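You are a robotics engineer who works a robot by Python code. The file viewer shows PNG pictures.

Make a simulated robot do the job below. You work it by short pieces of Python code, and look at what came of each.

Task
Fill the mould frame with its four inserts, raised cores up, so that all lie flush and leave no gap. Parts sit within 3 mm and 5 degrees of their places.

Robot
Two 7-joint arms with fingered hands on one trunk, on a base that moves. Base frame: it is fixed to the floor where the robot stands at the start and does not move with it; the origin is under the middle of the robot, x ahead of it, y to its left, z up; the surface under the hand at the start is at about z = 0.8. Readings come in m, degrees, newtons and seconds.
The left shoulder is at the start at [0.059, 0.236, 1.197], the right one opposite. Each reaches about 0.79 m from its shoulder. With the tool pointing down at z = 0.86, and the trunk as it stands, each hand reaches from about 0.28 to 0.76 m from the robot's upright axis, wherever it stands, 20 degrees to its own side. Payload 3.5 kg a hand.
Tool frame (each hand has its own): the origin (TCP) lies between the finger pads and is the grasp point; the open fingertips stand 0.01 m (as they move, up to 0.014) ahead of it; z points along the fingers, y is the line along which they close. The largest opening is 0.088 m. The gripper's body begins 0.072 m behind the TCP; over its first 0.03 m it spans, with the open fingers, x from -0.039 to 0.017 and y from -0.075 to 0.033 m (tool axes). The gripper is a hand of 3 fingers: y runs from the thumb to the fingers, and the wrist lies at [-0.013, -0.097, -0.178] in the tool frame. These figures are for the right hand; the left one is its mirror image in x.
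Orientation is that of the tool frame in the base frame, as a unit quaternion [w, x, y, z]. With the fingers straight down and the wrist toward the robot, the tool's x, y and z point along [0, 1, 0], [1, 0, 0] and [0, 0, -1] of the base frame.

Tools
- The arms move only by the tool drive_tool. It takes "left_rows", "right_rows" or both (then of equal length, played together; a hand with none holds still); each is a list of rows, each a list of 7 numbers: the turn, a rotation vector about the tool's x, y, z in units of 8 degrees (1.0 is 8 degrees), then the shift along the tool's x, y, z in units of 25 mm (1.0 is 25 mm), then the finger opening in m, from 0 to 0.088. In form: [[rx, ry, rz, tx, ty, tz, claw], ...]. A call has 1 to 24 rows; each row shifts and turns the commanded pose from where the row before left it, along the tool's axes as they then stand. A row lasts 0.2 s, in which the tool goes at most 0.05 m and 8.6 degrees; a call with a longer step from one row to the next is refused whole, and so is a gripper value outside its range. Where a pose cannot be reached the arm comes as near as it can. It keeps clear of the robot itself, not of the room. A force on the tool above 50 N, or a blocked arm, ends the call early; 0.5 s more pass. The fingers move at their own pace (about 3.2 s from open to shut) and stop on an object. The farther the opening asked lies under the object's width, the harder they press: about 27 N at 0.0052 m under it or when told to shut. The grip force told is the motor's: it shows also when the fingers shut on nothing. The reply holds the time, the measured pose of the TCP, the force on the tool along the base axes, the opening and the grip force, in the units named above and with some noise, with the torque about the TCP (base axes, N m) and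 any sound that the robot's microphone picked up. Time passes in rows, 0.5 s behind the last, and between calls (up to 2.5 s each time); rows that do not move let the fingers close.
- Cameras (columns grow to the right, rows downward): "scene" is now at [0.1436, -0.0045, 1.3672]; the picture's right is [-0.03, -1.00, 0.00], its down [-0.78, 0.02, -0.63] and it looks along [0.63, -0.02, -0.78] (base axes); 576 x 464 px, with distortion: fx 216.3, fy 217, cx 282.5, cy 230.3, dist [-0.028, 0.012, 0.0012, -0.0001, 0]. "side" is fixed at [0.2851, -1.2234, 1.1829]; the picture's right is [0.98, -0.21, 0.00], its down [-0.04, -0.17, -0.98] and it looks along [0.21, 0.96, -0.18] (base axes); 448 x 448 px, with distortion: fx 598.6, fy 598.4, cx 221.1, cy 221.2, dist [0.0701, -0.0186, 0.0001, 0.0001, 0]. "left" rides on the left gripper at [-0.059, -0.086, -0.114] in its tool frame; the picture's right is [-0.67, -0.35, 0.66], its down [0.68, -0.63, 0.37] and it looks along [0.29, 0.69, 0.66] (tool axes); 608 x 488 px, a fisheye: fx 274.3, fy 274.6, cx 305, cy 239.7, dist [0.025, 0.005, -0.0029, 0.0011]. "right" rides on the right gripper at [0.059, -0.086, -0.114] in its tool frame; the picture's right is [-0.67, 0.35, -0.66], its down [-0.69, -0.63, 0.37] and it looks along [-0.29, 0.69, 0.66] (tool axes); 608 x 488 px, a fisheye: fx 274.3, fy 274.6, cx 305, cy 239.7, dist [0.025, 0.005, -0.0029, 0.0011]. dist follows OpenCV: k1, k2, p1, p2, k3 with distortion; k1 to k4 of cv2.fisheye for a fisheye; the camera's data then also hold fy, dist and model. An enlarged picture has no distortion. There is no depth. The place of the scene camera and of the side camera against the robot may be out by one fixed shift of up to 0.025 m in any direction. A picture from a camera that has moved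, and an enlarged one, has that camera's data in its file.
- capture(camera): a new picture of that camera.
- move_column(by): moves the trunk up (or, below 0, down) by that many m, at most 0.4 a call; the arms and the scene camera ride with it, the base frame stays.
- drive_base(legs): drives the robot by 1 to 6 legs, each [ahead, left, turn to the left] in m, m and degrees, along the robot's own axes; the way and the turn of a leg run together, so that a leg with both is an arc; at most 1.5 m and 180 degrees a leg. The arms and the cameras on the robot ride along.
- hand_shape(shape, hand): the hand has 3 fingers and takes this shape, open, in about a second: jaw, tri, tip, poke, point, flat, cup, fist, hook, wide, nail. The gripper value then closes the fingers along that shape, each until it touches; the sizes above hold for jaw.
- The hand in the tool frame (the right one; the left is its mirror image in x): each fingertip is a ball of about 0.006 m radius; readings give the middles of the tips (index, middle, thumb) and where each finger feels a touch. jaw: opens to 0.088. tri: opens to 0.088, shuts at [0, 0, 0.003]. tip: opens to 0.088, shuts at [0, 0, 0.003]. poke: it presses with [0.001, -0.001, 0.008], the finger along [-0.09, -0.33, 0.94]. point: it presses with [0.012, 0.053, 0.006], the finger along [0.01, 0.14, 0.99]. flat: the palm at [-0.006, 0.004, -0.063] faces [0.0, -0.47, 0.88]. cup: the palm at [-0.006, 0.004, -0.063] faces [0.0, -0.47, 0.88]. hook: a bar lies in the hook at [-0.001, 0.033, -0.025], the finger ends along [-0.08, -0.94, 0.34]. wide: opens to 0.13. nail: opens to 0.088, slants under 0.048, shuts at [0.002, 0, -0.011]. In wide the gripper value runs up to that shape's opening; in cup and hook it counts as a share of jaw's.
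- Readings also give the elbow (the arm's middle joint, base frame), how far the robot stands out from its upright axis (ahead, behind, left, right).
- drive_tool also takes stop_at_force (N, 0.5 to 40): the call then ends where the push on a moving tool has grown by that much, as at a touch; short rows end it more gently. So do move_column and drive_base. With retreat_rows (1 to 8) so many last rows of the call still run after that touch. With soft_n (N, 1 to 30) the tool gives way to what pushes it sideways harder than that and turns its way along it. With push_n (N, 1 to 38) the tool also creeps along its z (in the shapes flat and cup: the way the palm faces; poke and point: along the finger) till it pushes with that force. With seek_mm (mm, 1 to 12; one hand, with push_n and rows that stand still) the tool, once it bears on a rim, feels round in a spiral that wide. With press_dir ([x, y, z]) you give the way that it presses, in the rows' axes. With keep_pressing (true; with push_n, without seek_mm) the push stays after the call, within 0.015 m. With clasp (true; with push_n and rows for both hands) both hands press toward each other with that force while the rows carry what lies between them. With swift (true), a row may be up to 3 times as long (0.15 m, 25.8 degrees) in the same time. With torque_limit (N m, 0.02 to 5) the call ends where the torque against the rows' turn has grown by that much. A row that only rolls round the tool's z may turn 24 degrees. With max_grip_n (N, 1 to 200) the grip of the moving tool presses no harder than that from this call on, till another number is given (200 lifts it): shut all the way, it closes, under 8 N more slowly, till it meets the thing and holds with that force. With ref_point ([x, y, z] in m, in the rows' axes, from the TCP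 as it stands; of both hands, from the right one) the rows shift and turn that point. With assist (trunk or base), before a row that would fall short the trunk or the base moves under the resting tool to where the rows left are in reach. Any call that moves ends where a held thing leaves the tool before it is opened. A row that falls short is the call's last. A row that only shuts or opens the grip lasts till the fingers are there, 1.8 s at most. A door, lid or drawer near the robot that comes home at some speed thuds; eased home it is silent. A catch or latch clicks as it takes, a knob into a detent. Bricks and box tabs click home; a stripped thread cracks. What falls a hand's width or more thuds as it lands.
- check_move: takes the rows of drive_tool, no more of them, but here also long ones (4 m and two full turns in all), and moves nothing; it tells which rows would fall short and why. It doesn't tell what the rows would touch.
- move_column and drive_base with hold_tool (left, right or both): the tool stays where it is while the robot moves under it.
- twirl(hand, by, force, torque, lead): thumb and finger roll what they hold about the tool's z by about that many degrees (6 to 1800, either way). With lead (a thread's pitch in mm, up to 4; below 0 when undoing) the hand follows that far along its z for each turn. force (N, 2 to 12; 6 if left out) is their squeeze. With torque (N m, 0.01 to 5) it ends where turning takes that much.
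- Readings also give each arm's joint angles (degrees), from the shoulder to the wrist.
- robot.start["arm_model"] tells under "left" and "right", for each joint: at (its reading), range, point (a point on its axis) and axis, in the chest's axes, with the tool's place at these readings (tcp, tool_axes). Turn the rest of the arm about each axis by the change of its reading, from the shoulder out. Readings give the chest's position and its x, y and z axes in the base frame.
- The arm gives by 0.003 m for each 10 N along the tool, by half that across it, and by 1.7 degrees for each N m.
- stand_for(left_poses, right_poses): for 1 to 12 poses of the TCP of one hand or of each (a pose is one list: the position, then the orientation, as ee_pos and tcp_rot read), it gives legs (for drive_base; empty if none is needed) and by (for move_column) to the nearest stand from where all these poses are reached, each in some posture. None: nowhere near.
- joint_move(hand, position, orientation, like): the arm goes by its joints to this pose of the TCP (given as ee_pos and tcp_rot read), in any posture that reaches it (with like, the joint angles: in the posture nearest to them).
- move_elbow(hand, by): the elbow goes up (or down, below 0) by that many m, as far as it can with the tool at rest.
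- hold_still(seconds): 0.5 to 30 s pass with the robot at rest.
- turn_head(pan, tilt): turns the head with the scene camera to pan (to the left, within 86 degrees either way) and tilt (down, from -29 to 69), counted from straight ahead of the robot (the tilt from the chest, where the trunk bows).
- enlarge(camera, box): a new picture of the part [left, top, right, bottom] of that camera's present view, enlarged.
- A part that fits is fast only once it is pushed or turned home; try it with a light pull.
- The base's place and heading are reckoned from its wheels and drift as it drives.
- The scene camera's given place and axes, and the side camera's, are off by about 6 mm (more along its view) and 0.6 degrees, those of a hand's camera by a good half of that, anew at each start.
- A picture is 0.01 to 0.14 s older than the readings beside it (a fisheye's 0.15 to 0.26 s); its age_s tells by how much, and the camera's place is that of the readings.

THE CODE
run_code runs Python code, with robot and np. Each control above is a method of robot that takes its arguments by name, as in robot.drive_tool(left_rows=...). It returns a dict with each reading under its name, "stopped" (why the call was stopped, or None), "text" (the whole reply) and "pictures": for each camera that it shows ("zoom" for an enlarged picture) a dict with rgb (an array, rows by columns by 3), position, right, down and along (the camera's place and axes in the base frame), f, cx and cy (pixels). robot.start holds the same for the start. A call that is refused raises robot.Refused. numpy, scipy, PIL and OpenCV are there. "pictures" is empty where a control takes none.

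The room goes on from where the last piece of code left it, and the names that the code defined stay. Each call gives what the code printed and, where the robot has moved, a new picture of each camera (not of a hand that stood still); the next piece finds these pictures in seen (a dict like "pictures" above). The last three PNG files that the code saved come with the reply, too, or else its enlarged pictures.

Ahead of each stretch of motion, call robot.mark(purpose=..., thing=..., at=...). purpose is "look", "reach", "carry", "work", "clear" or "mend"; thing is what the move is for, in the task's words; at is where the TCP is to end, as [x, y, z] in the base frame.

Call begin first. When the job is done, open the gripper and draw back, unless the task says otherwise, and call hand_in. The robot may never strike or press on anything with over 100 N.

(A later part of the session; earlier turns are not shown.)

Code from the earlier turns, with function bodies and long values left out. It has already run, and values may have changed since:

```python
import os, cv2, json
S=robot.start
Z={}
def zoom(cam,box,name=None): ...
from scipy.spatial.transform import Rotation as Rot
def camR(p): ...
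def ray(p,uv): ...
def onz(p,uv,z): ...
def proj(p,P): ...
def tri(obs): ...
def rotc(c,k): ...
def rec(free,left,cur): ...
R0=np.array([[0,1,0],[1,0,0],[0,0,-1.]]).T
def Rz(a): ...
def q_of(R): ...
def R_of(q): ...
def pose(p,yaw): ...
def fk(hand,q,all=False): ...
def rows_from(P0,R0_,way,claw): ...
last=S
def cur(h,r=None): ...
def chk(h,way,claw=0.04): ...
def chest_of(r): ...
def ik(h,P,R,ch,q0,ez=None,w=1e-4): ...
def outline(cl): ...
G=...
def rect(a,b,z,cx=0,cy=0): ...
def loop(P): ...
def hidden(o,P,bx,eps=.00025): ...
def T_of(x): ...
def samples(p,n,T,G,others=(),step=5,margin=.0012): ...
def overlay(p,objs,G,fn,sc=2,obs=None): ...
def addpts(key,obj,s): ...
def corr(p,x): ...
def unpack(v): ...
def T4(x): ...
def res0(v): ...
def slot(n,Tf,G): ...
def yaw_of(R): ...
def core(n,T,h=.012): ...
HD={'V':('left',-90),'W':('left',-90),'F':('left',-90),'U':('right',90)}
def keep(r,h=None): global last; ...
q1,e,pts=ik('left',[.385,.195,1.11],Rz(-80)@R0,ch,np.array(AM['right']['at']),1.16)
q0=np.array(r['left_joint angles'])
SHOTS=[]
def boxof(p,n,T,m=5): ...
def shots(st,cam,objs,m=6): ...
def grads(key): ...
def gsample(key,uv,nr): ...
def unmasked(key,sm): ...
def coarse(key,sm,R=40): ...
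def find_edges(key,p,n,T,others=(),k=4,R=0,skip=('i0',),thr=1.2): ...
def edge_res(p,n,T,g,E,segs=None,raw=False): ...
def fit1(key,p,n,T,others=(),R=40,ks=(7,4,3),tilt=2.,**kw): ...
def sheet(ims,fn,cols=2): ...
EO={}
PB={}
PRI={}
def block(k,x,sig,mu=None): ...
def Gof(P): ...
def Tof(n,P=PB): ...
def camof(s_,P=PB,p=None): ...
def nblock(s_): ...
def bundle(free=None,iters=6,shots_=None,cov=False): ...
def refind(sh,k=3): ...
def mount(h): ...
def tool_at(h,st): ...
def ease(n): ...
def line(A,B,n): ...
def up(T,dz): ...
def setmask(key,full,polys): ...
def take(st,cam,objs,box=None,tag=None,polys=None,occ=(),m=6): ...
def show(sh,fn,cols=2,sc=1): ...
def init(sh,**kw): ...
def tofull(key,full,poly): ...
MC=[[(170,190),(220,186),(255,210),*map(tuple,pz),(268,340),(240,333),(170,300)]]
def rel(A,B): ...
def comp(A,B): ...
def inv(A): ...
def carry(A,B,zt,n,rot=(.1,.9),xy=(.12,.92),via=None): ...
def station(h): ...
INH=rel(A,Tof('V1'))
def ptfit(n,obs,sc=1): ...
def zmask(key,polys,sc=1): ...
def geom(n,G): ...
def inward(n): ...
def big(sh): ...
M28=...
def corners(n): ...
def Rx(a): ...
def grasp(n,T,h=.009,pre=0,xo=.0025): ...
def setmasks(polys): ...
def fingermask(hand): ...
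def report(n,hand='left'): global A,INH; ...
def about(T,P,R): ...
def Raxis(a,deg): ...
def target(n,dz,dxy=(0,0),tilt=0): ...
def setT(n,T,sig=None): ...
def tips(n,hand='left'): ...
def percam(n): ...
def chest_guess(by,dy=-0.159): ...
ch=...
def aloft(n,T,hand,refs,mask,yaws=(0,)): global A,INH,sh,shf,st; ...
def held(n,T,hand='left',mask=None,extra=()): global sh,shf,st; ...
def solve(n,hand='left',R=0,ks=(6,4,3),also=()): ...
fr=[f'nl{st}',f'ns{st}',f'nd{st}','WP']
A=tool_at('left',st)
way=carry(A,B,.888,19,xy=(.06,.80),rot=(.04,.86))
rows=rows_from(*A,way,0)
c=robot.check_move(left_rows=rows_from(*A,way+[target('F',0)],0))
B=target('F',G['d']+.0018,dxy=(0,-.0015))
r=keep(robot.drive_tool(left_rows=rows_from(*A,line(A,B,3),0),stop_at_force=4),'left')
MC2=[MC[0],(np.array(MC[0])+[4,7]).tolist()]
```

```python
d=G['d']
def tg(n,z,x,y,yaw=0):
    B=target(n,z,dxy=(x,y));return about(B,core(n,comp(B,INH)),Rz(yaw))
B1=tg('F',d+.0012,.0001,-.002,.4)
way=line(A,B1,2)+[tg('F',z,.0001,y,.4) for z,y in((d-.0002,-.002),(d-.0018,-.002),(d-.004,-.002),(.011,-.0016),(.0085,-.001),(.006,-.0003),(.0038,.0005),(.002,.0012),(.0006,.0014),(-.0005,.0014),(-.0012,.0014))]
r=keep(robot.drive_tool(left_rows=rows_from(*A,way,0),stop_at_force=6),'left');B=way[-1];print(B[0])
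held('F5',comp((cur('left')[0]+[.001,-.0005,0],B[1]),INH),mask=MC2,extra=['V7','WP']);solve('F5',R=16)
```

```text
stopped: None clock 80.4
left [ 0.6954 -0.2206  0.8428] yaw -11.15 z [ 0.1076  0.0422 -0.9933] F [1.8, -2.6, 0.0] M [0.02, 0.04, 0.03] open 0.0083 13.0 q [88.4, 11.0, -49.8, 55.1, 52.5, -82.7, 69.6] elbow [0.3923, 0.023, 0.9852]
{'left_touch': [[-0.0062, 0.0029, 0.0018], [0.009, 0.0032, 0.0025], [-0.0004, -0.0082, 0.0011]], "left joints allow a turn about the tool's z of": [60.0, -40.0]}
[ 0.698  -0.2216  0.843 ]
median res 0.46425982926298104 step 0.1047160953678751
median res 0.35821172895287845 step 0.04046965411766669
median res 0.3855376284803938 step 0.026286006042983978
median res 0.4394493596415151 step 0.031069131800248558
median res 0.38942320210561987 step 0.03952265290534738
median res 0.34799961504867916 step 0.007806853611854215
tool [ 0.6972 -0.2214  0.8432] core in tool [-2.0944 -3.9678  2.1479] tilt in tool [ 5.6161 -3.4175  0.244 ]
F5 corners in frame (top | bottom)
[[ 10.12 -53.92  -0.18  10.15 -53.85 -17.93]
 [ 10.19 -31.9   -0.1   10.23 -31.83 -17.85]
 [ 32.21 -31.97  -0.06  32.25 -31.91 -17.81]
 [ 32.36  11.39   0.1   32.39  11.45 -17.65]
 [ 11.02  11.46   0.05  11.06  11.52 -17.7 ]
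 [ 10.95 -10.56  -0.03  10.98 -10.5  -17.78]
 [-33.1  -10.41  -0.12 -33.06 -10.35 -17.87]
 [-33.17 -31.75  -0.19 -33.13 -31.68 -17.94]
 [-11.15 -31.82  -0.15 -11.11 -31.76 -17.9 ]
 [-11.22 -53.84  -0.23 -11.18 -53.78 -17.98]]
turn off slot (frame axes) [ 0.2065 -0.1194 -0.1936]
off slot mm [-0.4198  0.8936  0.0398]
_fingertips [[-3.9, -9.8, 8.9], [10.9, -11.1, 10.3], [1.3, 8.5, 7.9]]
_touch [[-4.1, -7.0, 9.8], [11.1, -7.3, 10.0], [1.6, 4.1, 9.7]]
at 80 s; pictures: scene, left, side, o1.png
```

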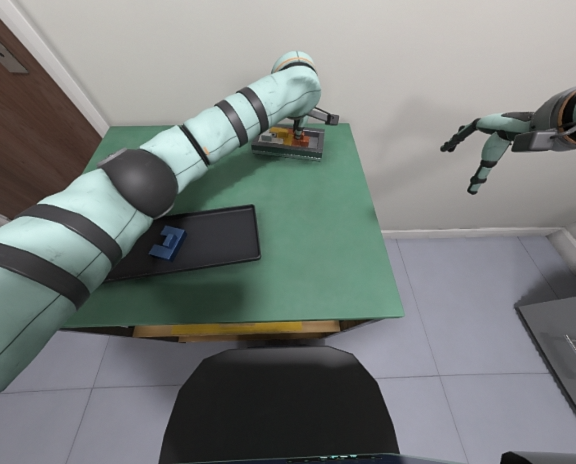

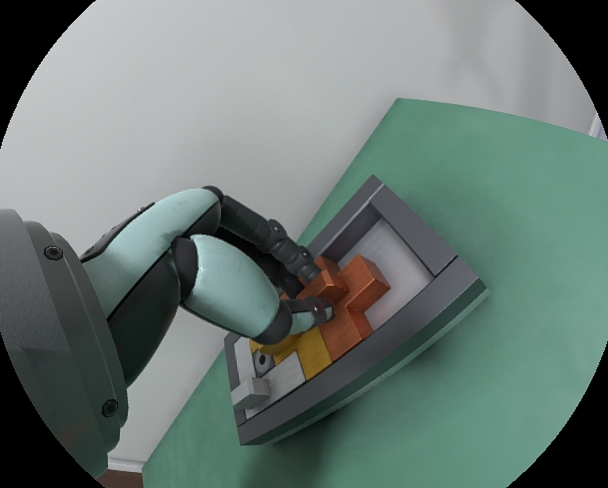

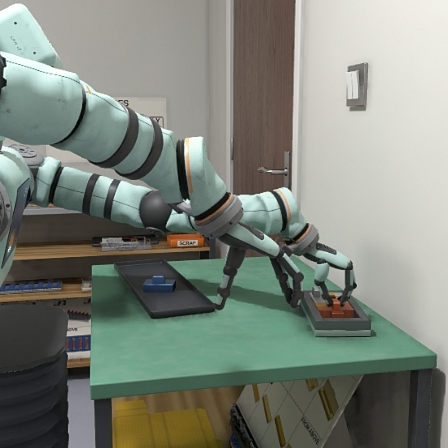

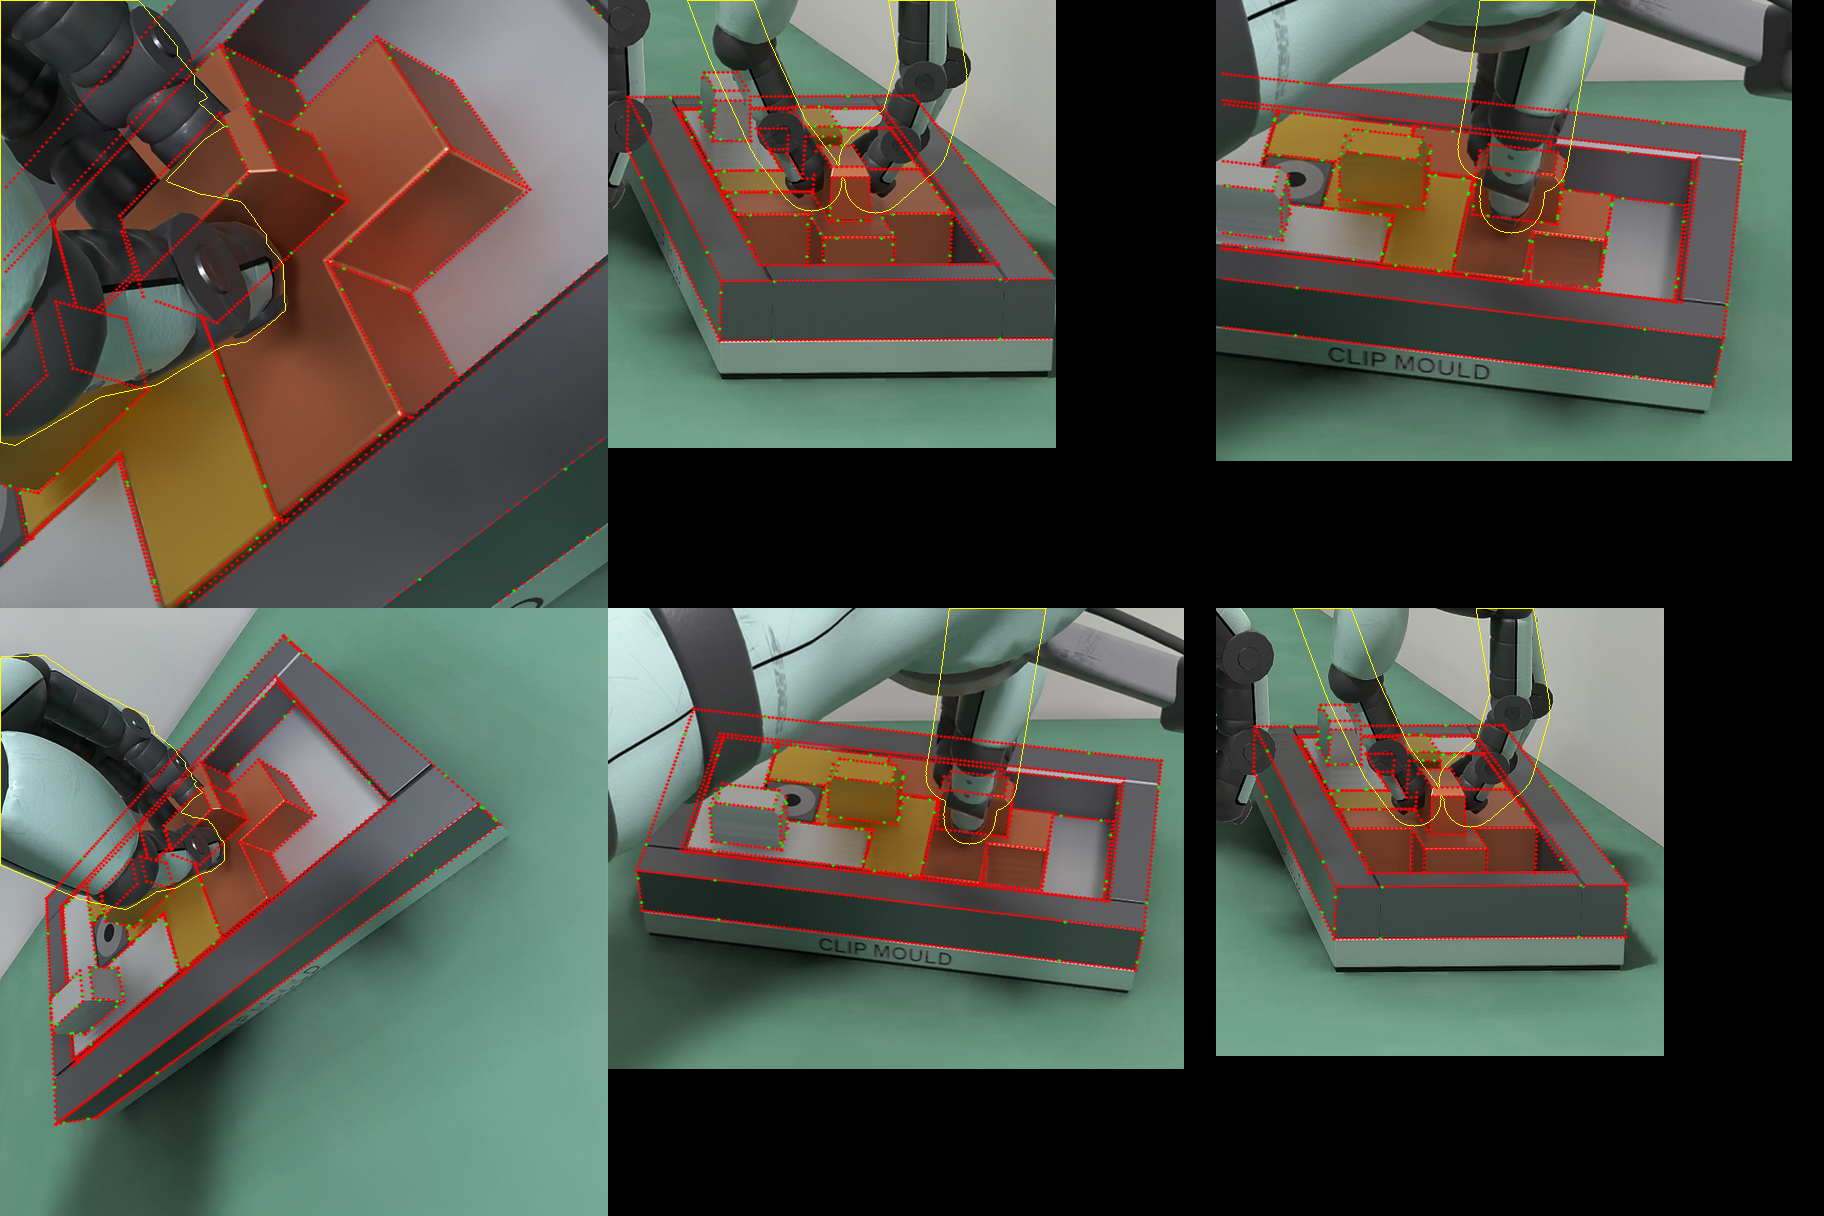

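```python
setT('FP',Tof('F5'),[2,2,2,.5,.5,2])
PARK=(np.array([.54,.28,.95]),Rz(-11)@R0)
robot.mark(purpose='clear',thing='orange insert',at=PARK[0].tolist())
r=keep(robot.drive_tool(left_rows=rows_from(*A,[A],.026)),'left');print(r['left_fingertips']);assert r['left_opening']>.02
AL=A
st=station('right')
sh=[take(st,'right',['frame','V7','WP','FP'])];shf=[]
EO[sh[0]['key'],'frame']=fit1(sh[0]['key'],camof(sh[0]),'frame',Tof('frame'),[(m,Tof(m)) for m in('V7','WP','FP')],R=30,tilt=.5)[1];bundle([f'nr{st}'],shots_=sh);show(sh,'o1.png',1)
AR=tool_at('right',st);print(AR[0],cur('right')[0],mount('right')[0])
GU=grasp('U',Tof('U'),h=.0085,pre=7,xo=.002)
n=22
wl=[up(AL,.003)]+carry(up(AL,.003),PARK,.93,n-1,xy=(.14,1),rot=(.2,1))
wr=[AR]*2+line(AR,up(GU,.03),n-2)
q=np.array(last['right_joint angles']);ql=np.array(last['left_joint angles'])
for i,(a,b) in enumerate(zip(wl,wr)):
    q,e,pts=ik('right',*b,chest_of(last),q);ql,el,pl_=ik('left',*a,chest_of(last),ql)
    sa=np.concatenate([np.linspace(pl_[3],pl_[5],8),np.linspace(pl_[5],a[0],6),np.linspace(pl_[1],pl_[3],6)]);sb=np.concatenate([np.linspace(pts[3],pts[5],8),np.linspace(pts[5],b[0],6)])
    if i%3==0: print(i,q.round(0),pts[3],ql.round(0),pl_[3],round(np.linalg.norm(sa[:,None]-sb[None],axis=2).min(),3))
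RL=rows_from(*AL,wl,[.026]*4+[.088]*(n-4));RR=rows_from(*AR,wr,.029)
print(robot.check_move(left_rows=RL,right_rows=RR)['text'],np.abs(RL).max(0),np.abs(RR).max(0),[w[0] for w in wl[:6]])
```

```text
stopped: None clock 82.6
left [ 0.6949 -0.2208  0.8431] yaw -11.22 z [ 0.106   0.0408 -0.9935] F [0.0, -0.2, -0.4] M [-0.03, 0.0, 0.01] open 0.0267 0.2 q [88.4, 10.9, -49.8, 55.0, 52.5, -82.9, 69.7] elbow [0.3939, 0.0189, 0.9881]
{'left_mean force': [0.41, -0.33, -0.32], 'right_mean force': [-0.07, 0.16, -0.01], "left joints allow a turn about the tool's z of": [60.0, -40.0]}
[[-0.0049, 0.0184, 0.0028], [0.0095, 0.0183, 0.0031], [0.0, -0.0203, 0.0022]]
median res 0.1861669805896043 step 9.351028354063974e-05
[ 0.4707 -0.4805  0.937 ] [ 0.4703 -0.4811  0.9375] [ 0.0576 -0.084  -0.1121]
0 [  4. 123.   8. 128.  94. -50.  73.] [ 0.1512 -0.6462  1.2127] [ 89.  10. -50.  52.  52. -81.  68.] [0.394  0.015  0.9894] 0.313
3 [  1. 126.  11. 129.  92. -47.  74.] [ 0.1566 -0.6384  1.2218] [ 92.  11. -48.  53.  55. -85.  68.] [0.3976 0.0152 1.0039] 0.308
6 [-10. 135.  22. 133.  83. -38.  81.] [ 0.1862 -0.6045  1.2485] [ 90.  18. -43.  66.  61. -97.  71.] [0.404  0.0553 1.0071] 0.297
9 [-30. 144.  46. 133.  73. -37.  91.] [ 0.2437 -0.5661  1.2443] [  80.   32.  -37.   87.   70. -106.   74.] [0.3908 0.1451 0.9828] 0.287
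12 [-66. 147.  84. 131.  69. -45.  78.] [ 0.2975 -0.5725  1.1581] [  68.   50.  -27.  102.   81. -107.   69.] [0.3418 0.2449 0.9706] 0.283
15 [-66. 147.  82. 132.  57. -26.  69.] [ 0.2975 -0.5729  1.1572] [  51.   60.   -8.  107.   91. -107.   56.] [0.2735 0.308  0.9557] 0.282
18 [-66. 147.  82. 134.  51. -18.  64.] [ 0.2975 -0.5728  1.1573] [  40.   65.    8.  103.  100. -108.   43.] [0.2277 0.3372 0.9581] 0.286
21 [-66. 147.  83. 134.  49. -15.  62.] [ 0.2975 -0.5728  1.1574] [  37.   67.   13.   99.  104. -109.   39.] [0.2138 0.3459 0.9641] 0.29
right hand would fall short: row 12, 13, 14, 15, 16, 17, 18, 19, 20, 21, 22 (row 12: joint 1, 2 at its end (1 is at the shoulder); short by 0.013 m and 2.0 degrees; the last pose is in reach with the trunk moved by 0.1 m; with assist the robot looks for a place from which the rows are in reach)
left fingertips at the last pose, as now bent (base frame): [[0.556, 0.272, 0.947], [0.559, 0.286, 0.947], [0.52, 0.284, 0.948]]
right fingertips at the last pose, as now bent (base frame): [[0.399, 0.094, 0.872], [0.413, 0.091, 0.871], [0.377, -0.002, 0.861]] [0.0638 0.04   0.0005 1.5301 0.8268 0.7139 0.088 ] [0.0558 0.0403 0.6902 1.4804 0.9642 0.3001 0.029 ] [array([ 0.6972, -0.2214,  0.8462]), array([ 0.6972, -0.2214,  0.8509]), array([ 0.6972, -0.2214,  0.8631]), array([ 0.6972, -0.2214,  0.8797]), array([ 0.6956, -0.2164,  0.8977]), array([ 0.6915, -0.2033,  0.9141])]
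at 83 s; pictures: scene, left, side, o1.png
```

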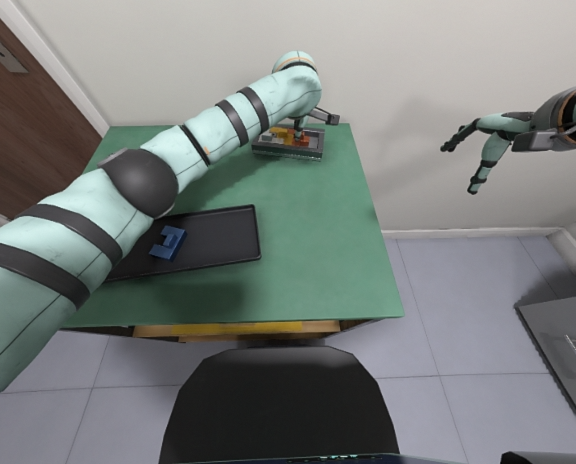

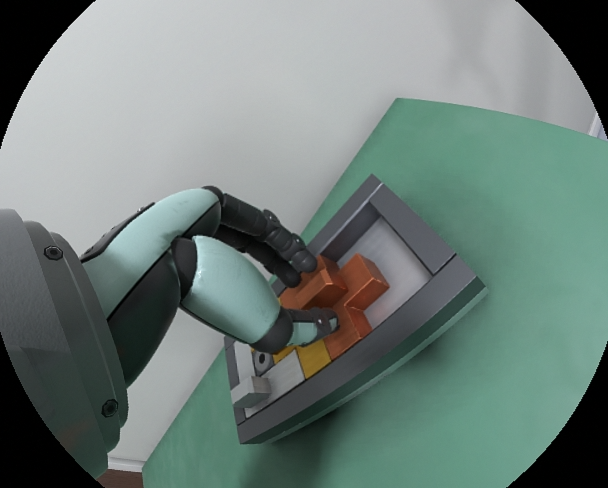

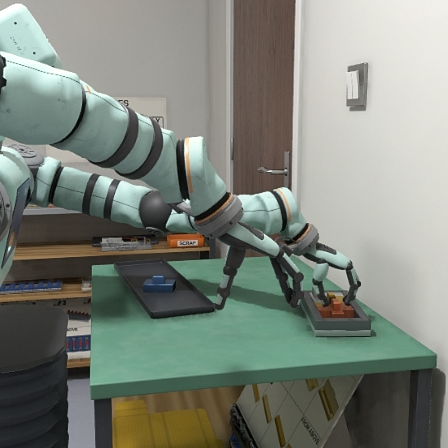

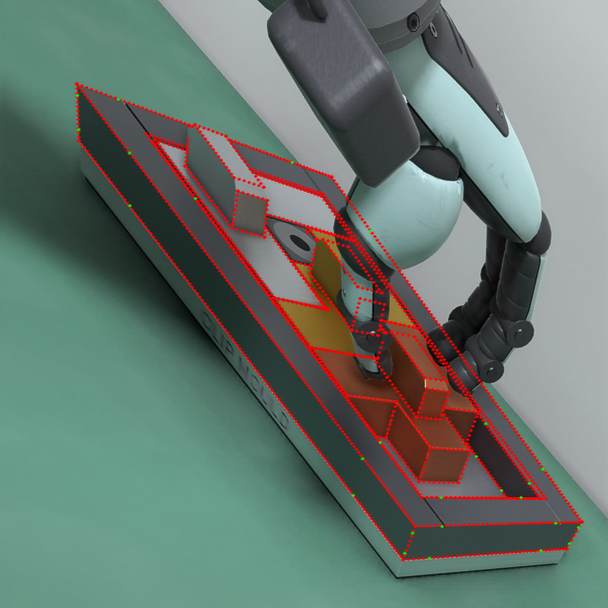

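```python
n=19
wl=[up(AL,.003)]+carry(up(AL,.003),PARK,.92,n-1,xy=(.16,1),rot=(.2,1))
RL=rows_from(*AL,wl,[.026]*4+[.088]*(n-4));print(np.linalg.norm(np.array(RL)[:,3:6],axis=1).max(),[w[0] for w in wl[:6]])
r=keep(robot.drive_tool(left_rows=RL))
ch=chest_of(last);PU=up(GU,.06)
q1,e,pts=ik('right',*PU,ch,np.array([89,9,-62,97,80,-85,50.]),1.0);print(q1,e,pts[3])
q0=np.array(last['right_joint angles'])
for s_ in np.linspace(0,1,9):
    P,R,pts=fk('right',q0+(q1-q0)*s_,True);print(ch[1]@P+ch[0],(ch[1]@R)[:,2],ch[1]@pts[3]+ch[0])
st=station('left')
PB[f'nd{st}']=PB['nd13'].copy();PRI[f'nd{st}']=PRI['nd13'];ALL=['V7','WP','FP']
sh=[take(st,'scene',['frame',*ALL],m=3),take(st,'side',['frame',*ALL]),take(st,'scene',['FP','frame','V7','WP'],m=8),take(st,'right',['frame',*ALL]),take(st,'right',['FP','frame','V7','WP'],m=12)];shf=[]
for s_ in(sh[0],sh[3]): EO[s_['key'],'frame']=fit1(s_['key'],camof(s_),'frame',Tof('frame'),[(m,Tof(m)) for m in ALL],R=30,tilt=.5)[1]
fr=[f'nr{st}',f'ns{st}',f'nd{st}',*ALL];bundle(fr[:2],shots_=sh)
for k in(4,3): refind(sh,k);bundle(fr,shots_=sh)
show(sh,'o1.png',3);corners('FP')
```

```text
2.0819997414307445 [array([ 0.6972, -0.2214,  0.8462]), array([ 0.6972, -0.2214,  0.8518]), array([ 0.6972, -0.2214,  0.8657]), array([ 0.6971, -0.2213,  0.8837]), array([ 0.6947, -0.2136,  0.9015]), array([ 0.6888, -0.1946,  0.915 ])]
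Traceback (most recent call last):
  File "code62", line 5, in <module>
    r=keep(robot.drive_tool(left_rows=RL))
           ~~~~~~~~~~~~~~~~^^^^^^^^^^^^^^
Refused: row 11 steps farther than a row can; nothing moved
at 83 s; pictures: scene, side
```

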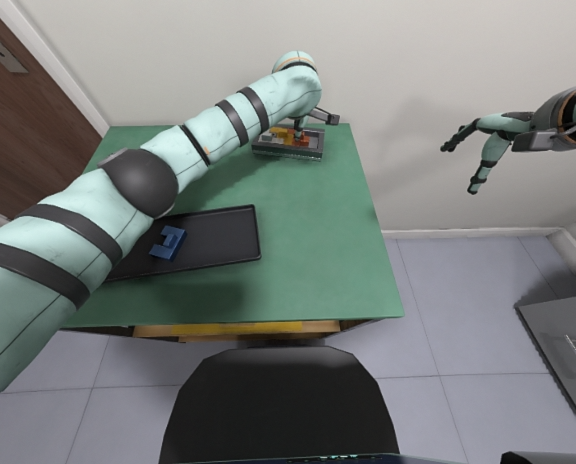

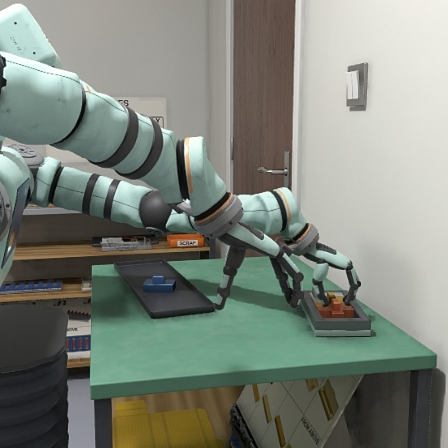

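```python
n=21
wl=[up(AL,.003)]+carry(up(AL,.003),PARK,.92,n-1,xy=(.16,1),rot=(.2,1))
RL=rows_from(*AL,wl,[.026]*4+[.088]*(n-4))
robot.mark(purpose='clear',thing='orange insert',at=PARK[0].tolist())
r=keep(robot.drive_tool(left_rows=RL))
ch=chest_of(last);PU=up(GU,.06)
q1,e,pts=ik('right',*PU,ch,np.array([89,9,-62,97,80,-85,50.]),1.0);print(q1,e,pts[3])
q0=np.array(last['right_joint angles'])
for s_ in np.linspace(0,1,9):
    P,R,pts=fk('right',q0+(q1-q0)*s_,True);print(ch[1]@P+ch[0],(ch[1]@R)[:,2],ch[1]@pts[3]+ch[0])
st=station('left')
ALL=['V7','WP','FP']
sh=[take(st,'scene',['frame',*ALL],m=3),take(st,'side',['frame',*ALL]),take(st,'scene',['FP','frame','V7','WP'],m=8),take(st,'right',['frame',*ALL]),take(st,'right',['FP','frame','V7','WP'],m=12)];shf=[]
PB[f'nd{st}']=PB['nd13'].copy()
for s_ in(sh[0],sh[3]): EO[s_['key'],'frame']=fit1(s_['key'],camof(s_),'frame',Tof('frame'),[(m,Tof(m)) for m in ALL],R=30,tilt=.5)[1]
fr=[f'nr{st}',f'ns{st}',f'nd{st}',*ALL];bundle(fr[:2],shots_=sh)
for k in(4,3): refind(sh,k);bundle(fr,shots_=sh)
show(sh,'o1.png',3);corners('FP')
```

```text
stopped: None clock 87.9
left [0.5381 0.2794 0.9482] yaw -10.96 z [ 0.0015  0.0013 -1.    ] F [0.6, -0.1, 0.5] M [0.02, -0.01, 0.02] open 0.0832 0.1 q [32.3, 80.1, 6.1, 100.2, 106.2, -91.8, 35.1] elbow [0.1846, 0.3681, 1.0189]
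right [ 0.4697 -0.4802  0.9374] yaw 0.08 z [-0.0028 -0.     -1.    ] F [0.1, -0.2, -0.3] M [0.0, 0.02, 0.0] open 0.0876 0.2 q [6.5, 122.4, 7.1, 128.8, 94.1, -51.8, 73.7] elbow [0.1468, -0.6512, 1.2095]
{"left joints allow a turn about the tool's z of": [80.0, -90.0]}
[ 90.9989  15.3364 -62.3959 101.9843  78.6508 -75.7108  51.0647] 2.2790710858246475e-08 [ 0.4004 -0.3504  1.    ]
[ 0.4667 -0.4781  0.9414] [ 0.0003 -0.0001 -0.9999] [ 0.1469 -0.6472  1.2107]
[ 0.4868 -0.4922  0.9366] [ 0.0591  0.1282 -0.9899] [ 0.1409 -0.6781  1.1492]
[ 0.5088 -0.4759  0.9178] [ 0.0758  0.2526 -0.9645] [ 0.1588 -0.6893  1.0831]
[ 0.5315 -0.4257  0.8967] [ 0.0508  0.3558 -0.9331] [ 0.1979 -0.6782  1.0231]
[ 0.5473 -0.3447  0.8834] [-0.0062  0.4174 -0.9087] [ 0.251  -0.6444  0.9784]
[ 0.5458 -0.2429  0.8818] [-0.072   0.4203 -0.9045] [ 0.308  -0.5897  0.9546]
[ 0.5189 -0.1343  0.889 ] [-0.1112  0.3595 -0.9264] [ 0.3579 -0.5184  0.9529]
[ 0.4656 -0.0339  0.8964] [-0.085   0.2478 -0.965 ] [ 0.391  -0.4362  0.9703]
[0.3926 0.0458 0.8947] [ 0.0336  0.1161 -0.9926] [ 0.4004 -0.3504  1.    ]
median res 0.4566183141689371 step 0.05039667680815782
median res 0.4358303462776006 step 0.06951117212190609
median res 0.40061949938294916 step 0.017739249641373224
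FP corners in frame (top | bottom)
[[  9.98 -53.97  -0.04  10.02 -53.96 -17.79]
 [ 10.09 -31.95  -0.01  10.13 -31.93 -17.77]
 [ 32.11 -32.06   0.04  32.15 -32.04 -17.71]
 [ 32.32  11.3    0.08  32.36  11.32 -17.67]
 [ 10.98  11.4    0.03  11.03  11.42 -17.72]
 [ 10.88 -10.62   0.01  10.92 -10.6  -17.74]
 [-33.17 -10.41  -0.1  -33.12 -10.39 -17.85]
 [-33.27 -31.74  -0.12 -33.23 -31.72 -17.87]
 [-11.25 -31.85  -0.07 -11.21 -31.83 -17.82]
 [-11.36 -53.87  -0.09 -11.31 -53.85 -17.84]]
at 88 s; pictures: scene, left, side, o1.png
```

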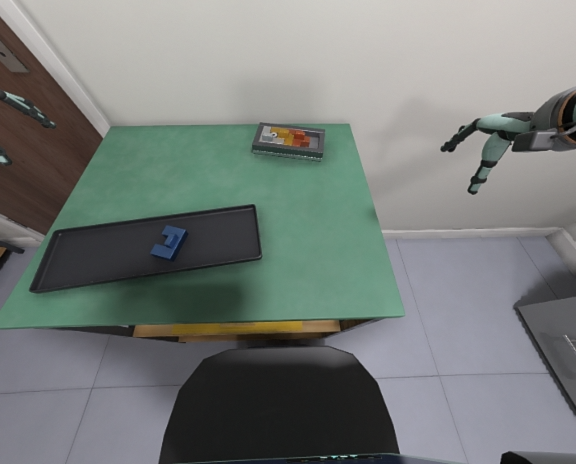

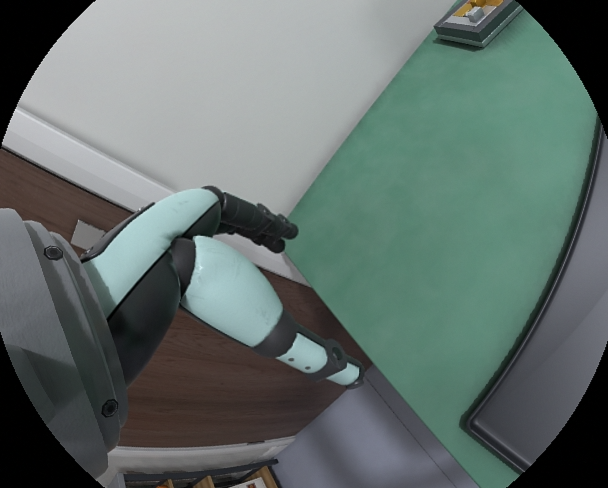

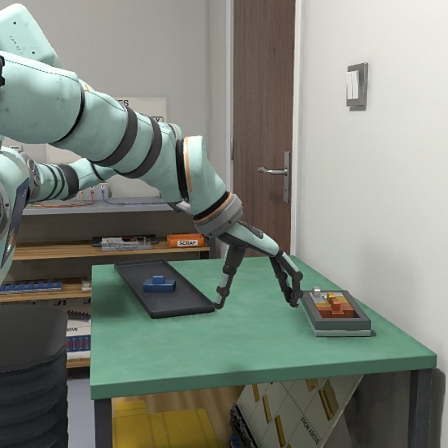

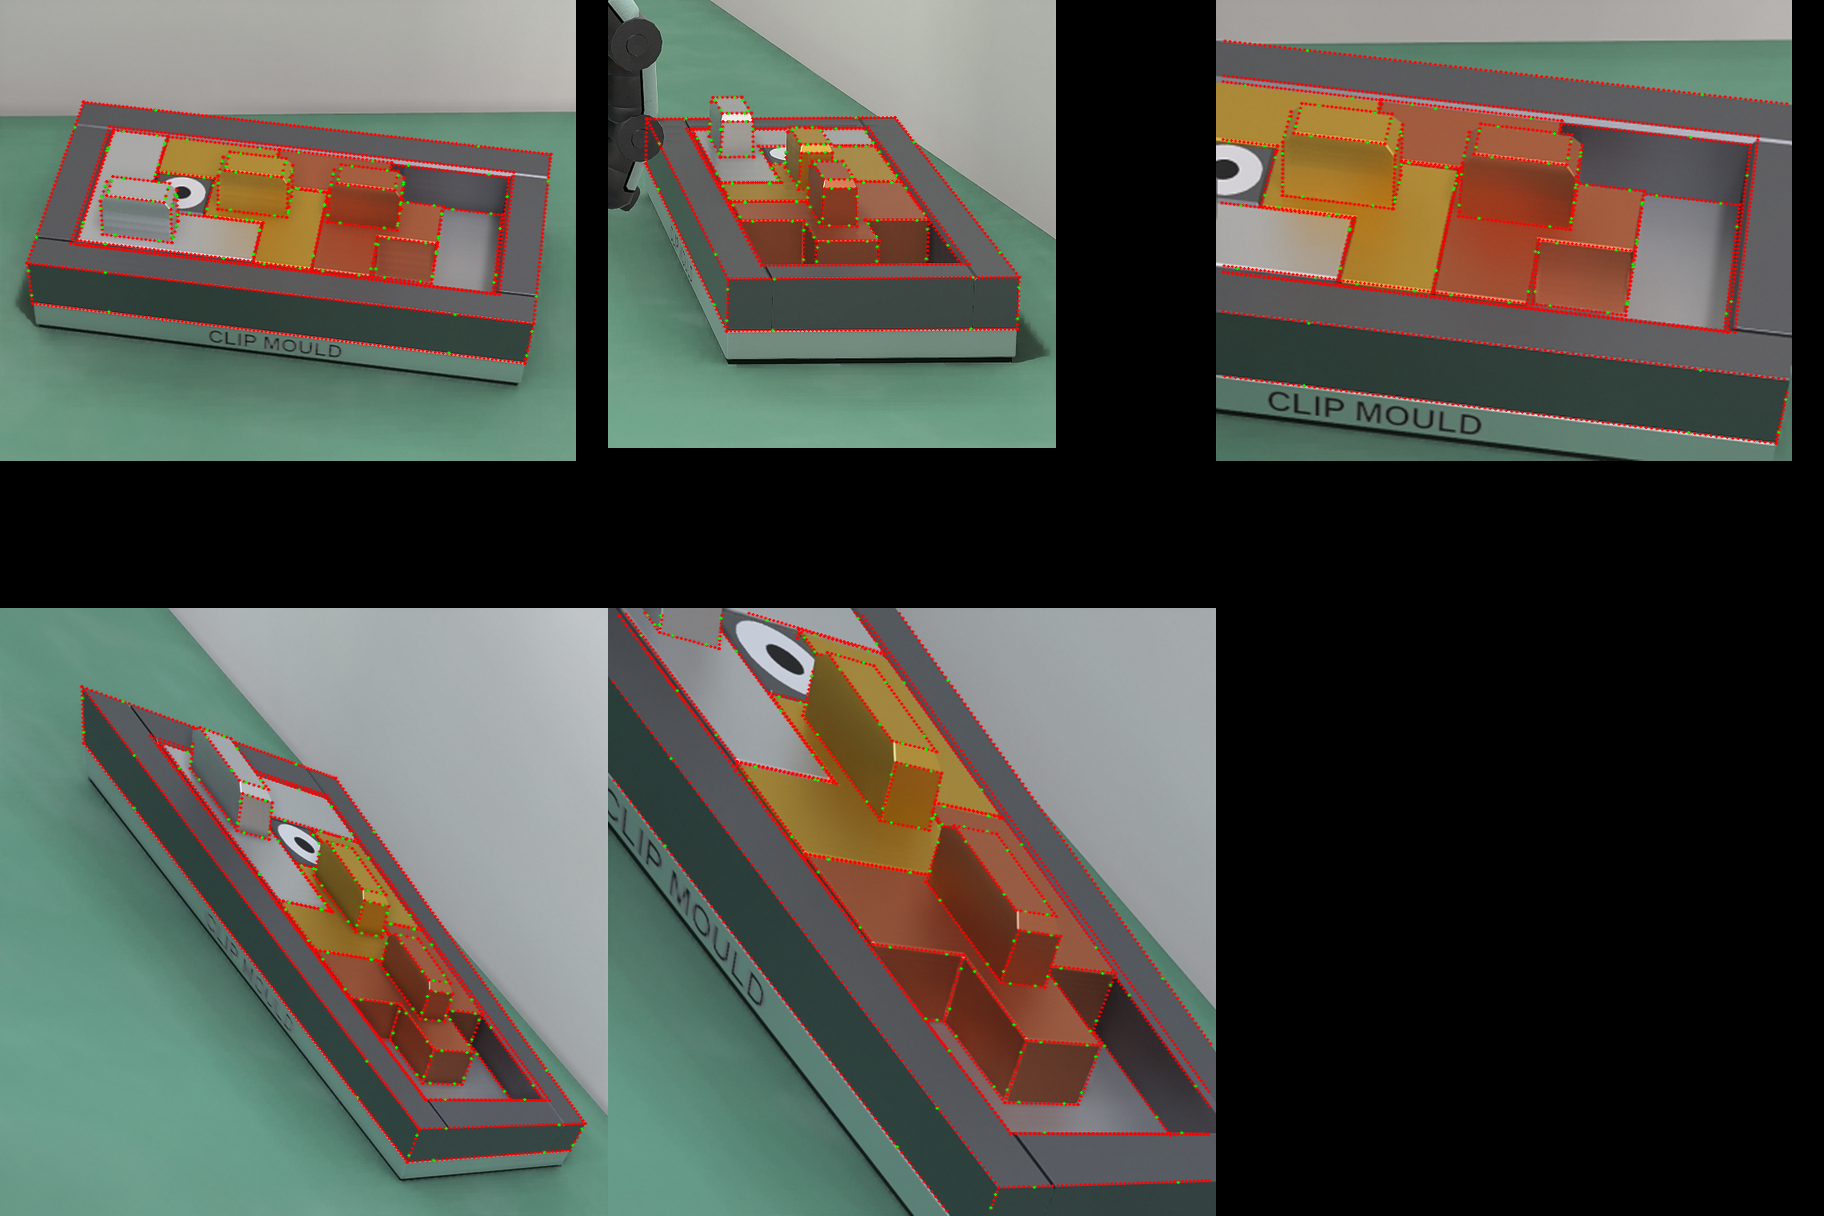

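```python
robot.mark(purpose='reach',thing='blue insert',at=GU[0].tolist())
r=keep(robot.joint_move(hand='right',position=PU[0].tolist(),orientation=q_of(PU[1]),like=[float(x) for x in q1]),'right');print(r['chest position'])
st=station('right')
mir=lambda M:[[(609-x,y) for x,y in p] for p in M]
M88=[[(170,185),(220,183),(298,220),(302,240),(286,257),(250,255),(290,305),(345,340),(368,362),(368,390),(335,388),(260,355),(170,310)]]
sh=[take(st,'right',['U'],polys=mir(M88)),take(st,'scene',['U'])];shf=[]
init(sh,R=40);sd=bundle();refind(sh,4);sd=bundle();show(sh,'o1.png')
for k in('mr','U','frame',f'nr{st}'): print(k,PB[k].round(2),sd[k].round(2))
A=tool_at('right',st);print(A[0],mount('right')[0],mount('left')[0])
for h,k,uv in(('left','l1_tips',[(345,300),(228,418)]),('right','r1_tips',[(240,301),(360,418)])):
    t,Rm=mount(h);c=(np.array(S[h+'_fingertips'])-t)@Rm;n_=c[:,:2]/c[:,2:];kk=k.replace('tips','thumb');print(h,n_[:2]*Z[k]['f']+[Z[k]['cx'],Z[k]['cy']]-uv,n_[2]*Z[kk]['f']+[Z[kk]['cx'],Z[kk]['cy']])
```

```text
stopped: None clock 91.5
right [0.3926 0.0456 0.8948] yaw 73.75 z [ 0.033   0.1183 -0.9924] F [0.1, 0.1, 0.0] M [-0.01, -0.01, 0.04] open 0.0877 0.1 q [91.4, 15.3, -62.3, 102.8, 78.5, -76.4, 52.5] elbow [0.4021, -0.3511, 1.0046]
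{}
[0.05, -0.1557, 1.0618]
median res 0.37769047893094443 step 0.028302182422300787
median res 0.37806653565740833 step 0.035345055067494156
mr [ 1.25  1.57  4.57  0.24 -0.13  0.27] [0.49 0.43 0.48 0.06 0.06 0.06]
U [394.36  45.85 823.07  -0.07  -0.02 -16.03] [0.27 0.29 0.24 0.04 0.04 0.06]
frame [ 697.45 -198.26  830.91    0.01    0.03  -11.08] [0.32 0.3  0.27 0.03 0.03 0.05]
nr32 [-1.06  0.98  0.45 -0.08 -0.07 -0.01] [0.46 0.5  0.47 0.08 0.08 0.08]
[0.3927 0.0463 0.895 ] [ 0.0569 -0.0842 -0.111 ] [-0.0604 -0.0851 -0.1115]
left [[-12.4754  11.5823]
 [ -5.7682   0.9062]] [265.7105 279.9379]
right [[  8.4657 -13.5995]
 [ 11.2322 -15.3335]] [330.294 251.116]
at 92 s; pictures: scene, right, side, o1.png
```

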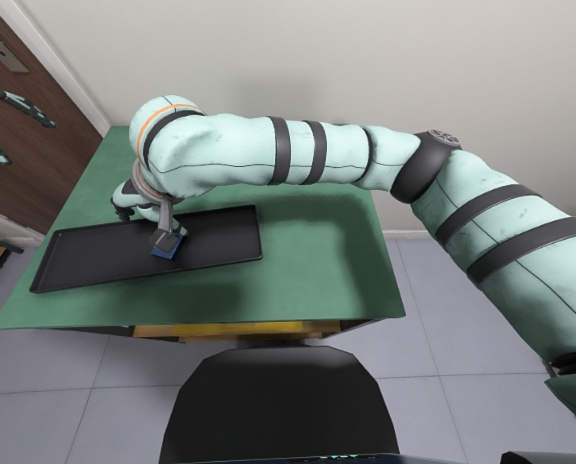

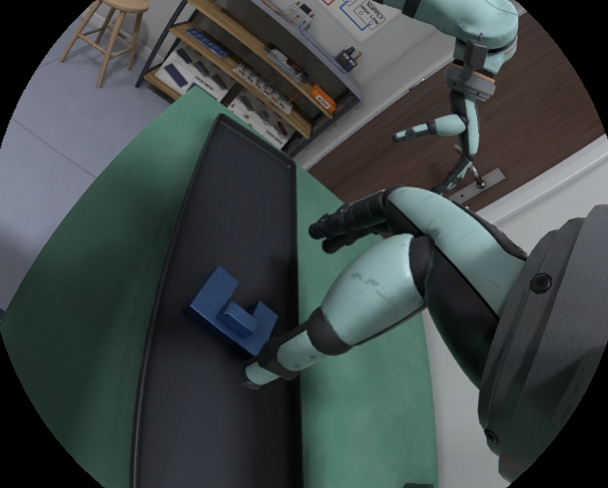

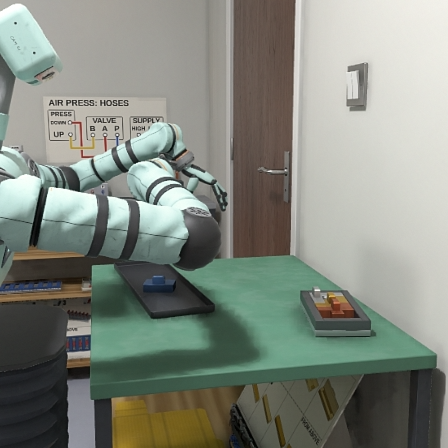

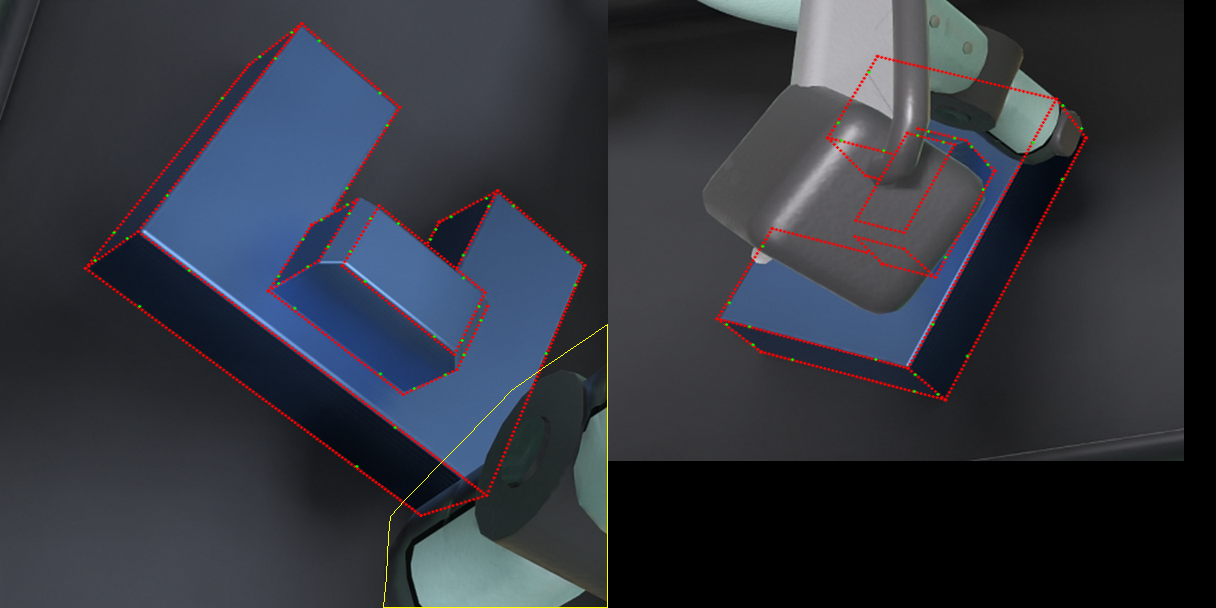

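```python
SHOTS[:]=[s_ for s_ in SHOTS if s_ is not sh[1]]
GU=grasp('U',Tof('U'),h=.009,pre=8.5,xo=.002);B=up(GU,.009)
r=keep(robot.drive_tool(right_rows=rows_from(*A,line(A,B,11),.028)),'right');print(r['right_fingertips'])
st=station('right')
sh=[take(st,'right',['U'],polys=mir(M28)),take(st,'side',['U'],m=16),take(st,'scene',['U'],m=8)];shf=[take(st,'side',['frame',*ALL])]
PB[f'nd{st}']=PB['nd13'].copy();init([sh[0],sh[2]],R=30);bundle([f'nr{st}',f'ns{st}'],shots_=sh);fingermask('right');refind(sh+shf,4);bundle([f'nr{st}',f'ns{st}',f'nd{st}'],shots_=sh+shf)
A=tool_at('right',st);print(A[0],GU[0],Rot.from_matrix(A[1].T@GU[1]).as_rotvec(degrees=True));ims=[]
for s_ in sh:
    p=camof(s_);im=overlay(p,[('U',Tof('U'))],G,None,1)
    for tip in np.array(last['right_fingertips'])@A[1].T+A[0]:
        cv2.circle(im,tuple(map(int,proj(p,tip)[0].round())),int(.006*p['f']/((tip-p['position'])@p['along'])),(255,255,0),1)
    ims.append(im)
sheet(ims,'o1.png',3)
```

```text
stopped: None clock 94.0
right [0.3941 0.0448 0.8426] yaw 74.44 z [ 0.0392  0.1396 -0.9894] F [-0.1, 0.4, 1.1] M [-0.03, 0.01, 0.02] open 0.0284 0.0 q [84.1, 14.8, -65.7, 102.3, 69.8, -70.9, 48.5] elbow [0.3879, -0.361, 0.9646]
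{"right joints allow a turn about the tool's z of": [80.0, -100.0]}
[[0.0056, 0.0195, 0.0029], [-0.0089, 0.0196, 0.0036], [0.0004, -0.0198, 0.0023]]
median res 0.5726080627259195 step 0.07430303676765712
median res 0.4177173407365237 step 0.05604830795818123
[0.3919 0.0449 0.8449] [0.3923 0.0455 0.8345] [ 0.0263 -0.1471  0.4516]
at 94 s; pictures: scene, right, side, o1.png
```

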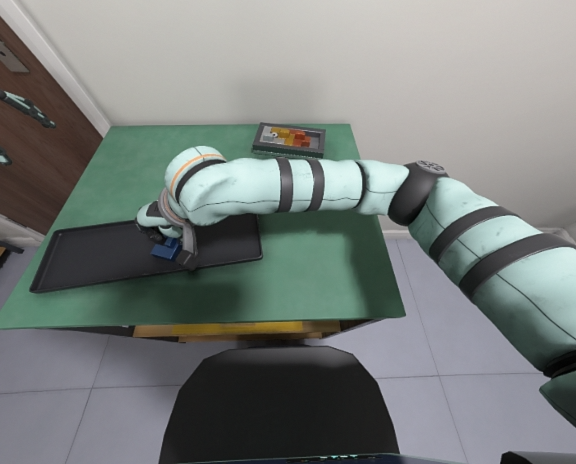

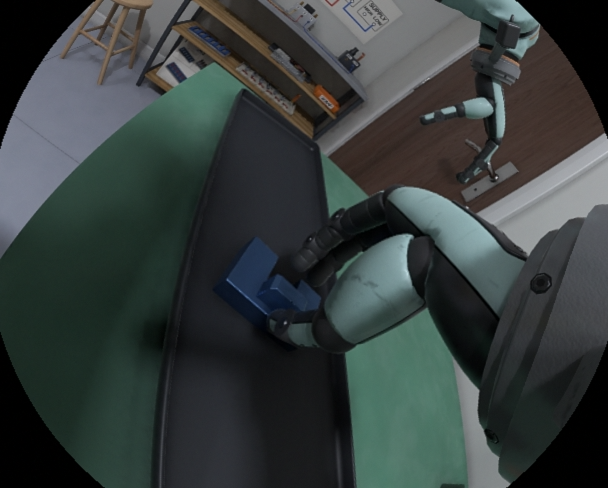

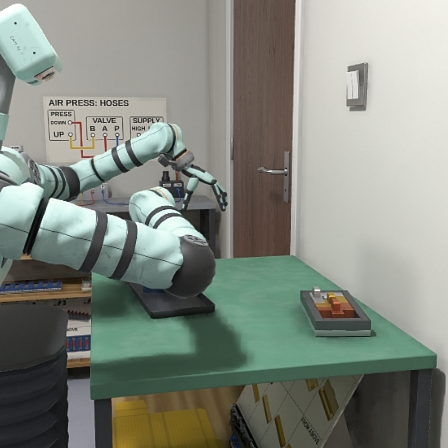

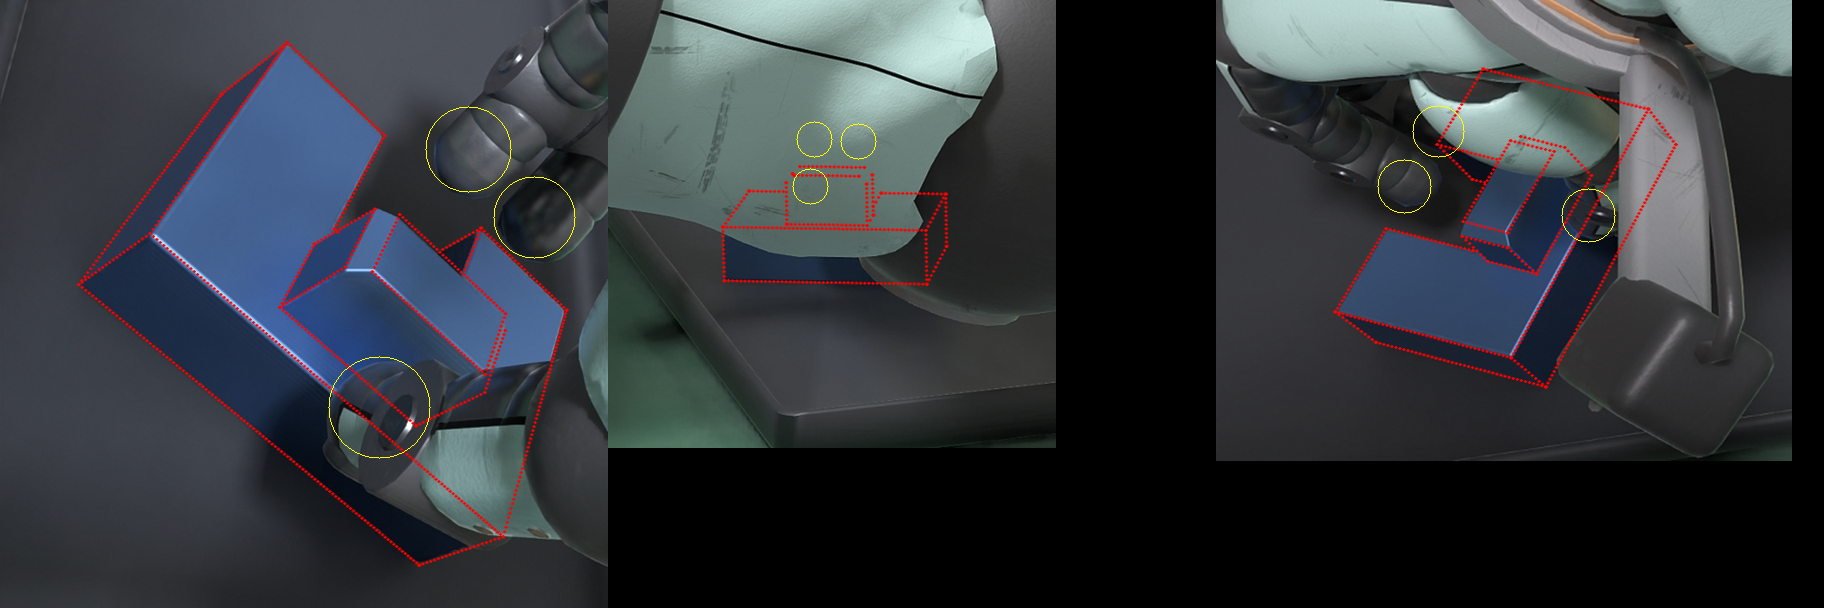

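```python
SHOTS[:]=[s_ for s_ in SHOTS if s_ is not sh[1] and s_ is not sh[2]]
Gt=(GU[0]+GU[1][:,0]*.0004+[0,0,.0003],GU[1])
rows=rows_from(*A,line(A,Gt,4)+[Gt]*3,[.028]*2+[.022]*3+[0,0])
robot.mark(purpose='reach',thing='blue insert',at=Gt[0].tolist())
r=keep(robot.drive_tool(right_rows=rows,max_grip_n=13.5),'right');print(r['right_fingertips'])
def inhand(n,T,hand,mask,yaws=(-8,0,8)):
    global st,sh,shf,A,INH
    st=station(hand);setT(n,T,[10,10,10,10,10,20])
    sh=[take(st,hand,[n],polys=mask,m=12),take(st,'scene',[n],m=8)];shf=[take(st,'scene',['frame',*ALL])]
    PB[f'ns{st}']=PB[f'ns{st-1}'].copy();fingermask(hand);A=tool_at(hand,st);ims=[]
    for i,s_ in enumerate(sh):
        best=None;p=camof(s_)
        for y in yaws:
            T1,E=fit1(s_['key'],p,n,about(T,core(n[0],T),Rz(y)),R=24,tilt=6,ks=(10,7,4,3));sc=np.sum(E[:,3]/(1+edge_res(p,n,T1,G,E)**2)) if len(E) else 0
            if best is None or sc>best[0]: best=sc,T1,E
        sc,T1,E=best;I=rel(A,T1)
        print(s_['cam'],round(sc,1),'tilt in tool',Rot.from_matrix(I[1]@Rz(HD[n[0]][1])@R0).as_rotvec(degrees=True).round(1),'core',(A[1].T@(core(n[0],T1,.009)-A[0])*1000).round(1))
        if i==0: setT(n,T1);INH=I
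        ims.append(overlay(p,[(n,T1)],G,None,1))
    sheet(ims,'o1.png',2);tips(n[0],hand);SHOTS[:]=[s_ for s_ in SHOTS if s_['st']!=st]
inhand('U1',Tof('U'),'right',mir(MC))
```

```text
stopped: None clock 96.4
right [0.3933 0.0468 0.8328] yaw 73.89 z [ 0.0478  0.1383 -0.9892] F [-0.1, 0.6, 1.3] M [-0.06, 0.04, 0.0] open 0.0059 13.3 q [83.0, 14.1, -66.6, 101.8, 67.5, -70.5, 49.0] elbow [0.3853, -0.3582, 0.955]
{'left_mean force': [-0.16, -0.02, -0.17], 'right_mean force': [0.16, 0.42, 0.61], 'right_touch': [[0.0065, 0.0056, 0.0028], [-0.01, 0.0048, 0.003], [0.0, -0.0079, 0.0043]], "right joints allow a turn about the tool's z of": [80.0, -100.0]}
[[0.0056, 0.0077, 0.0043], [-0.0103, 0.009, 0.0033], [0.0004, -0.011, 0.0032]]
right 25.7 tilt in tool [ 7.7  0.5 -0.1] core [-2.2 -0.5  0.4]
scene 16.2 tilt in tool [ 7.3  0.8 -0.2] core [-0.8 -3.4 -0.1]
_fingertips [[-7.8, 8.6, 6.2], [8.1, 9.8, 7.5], [-2.6, -10.1, 4.8]]
_touch [[-8.7, 6.4, 7.4], [7.8, 5.6, 7.2], [-2.2, -6.8, 4.2]]
at 96 s; pictures: scene, right, side, o1.png
```

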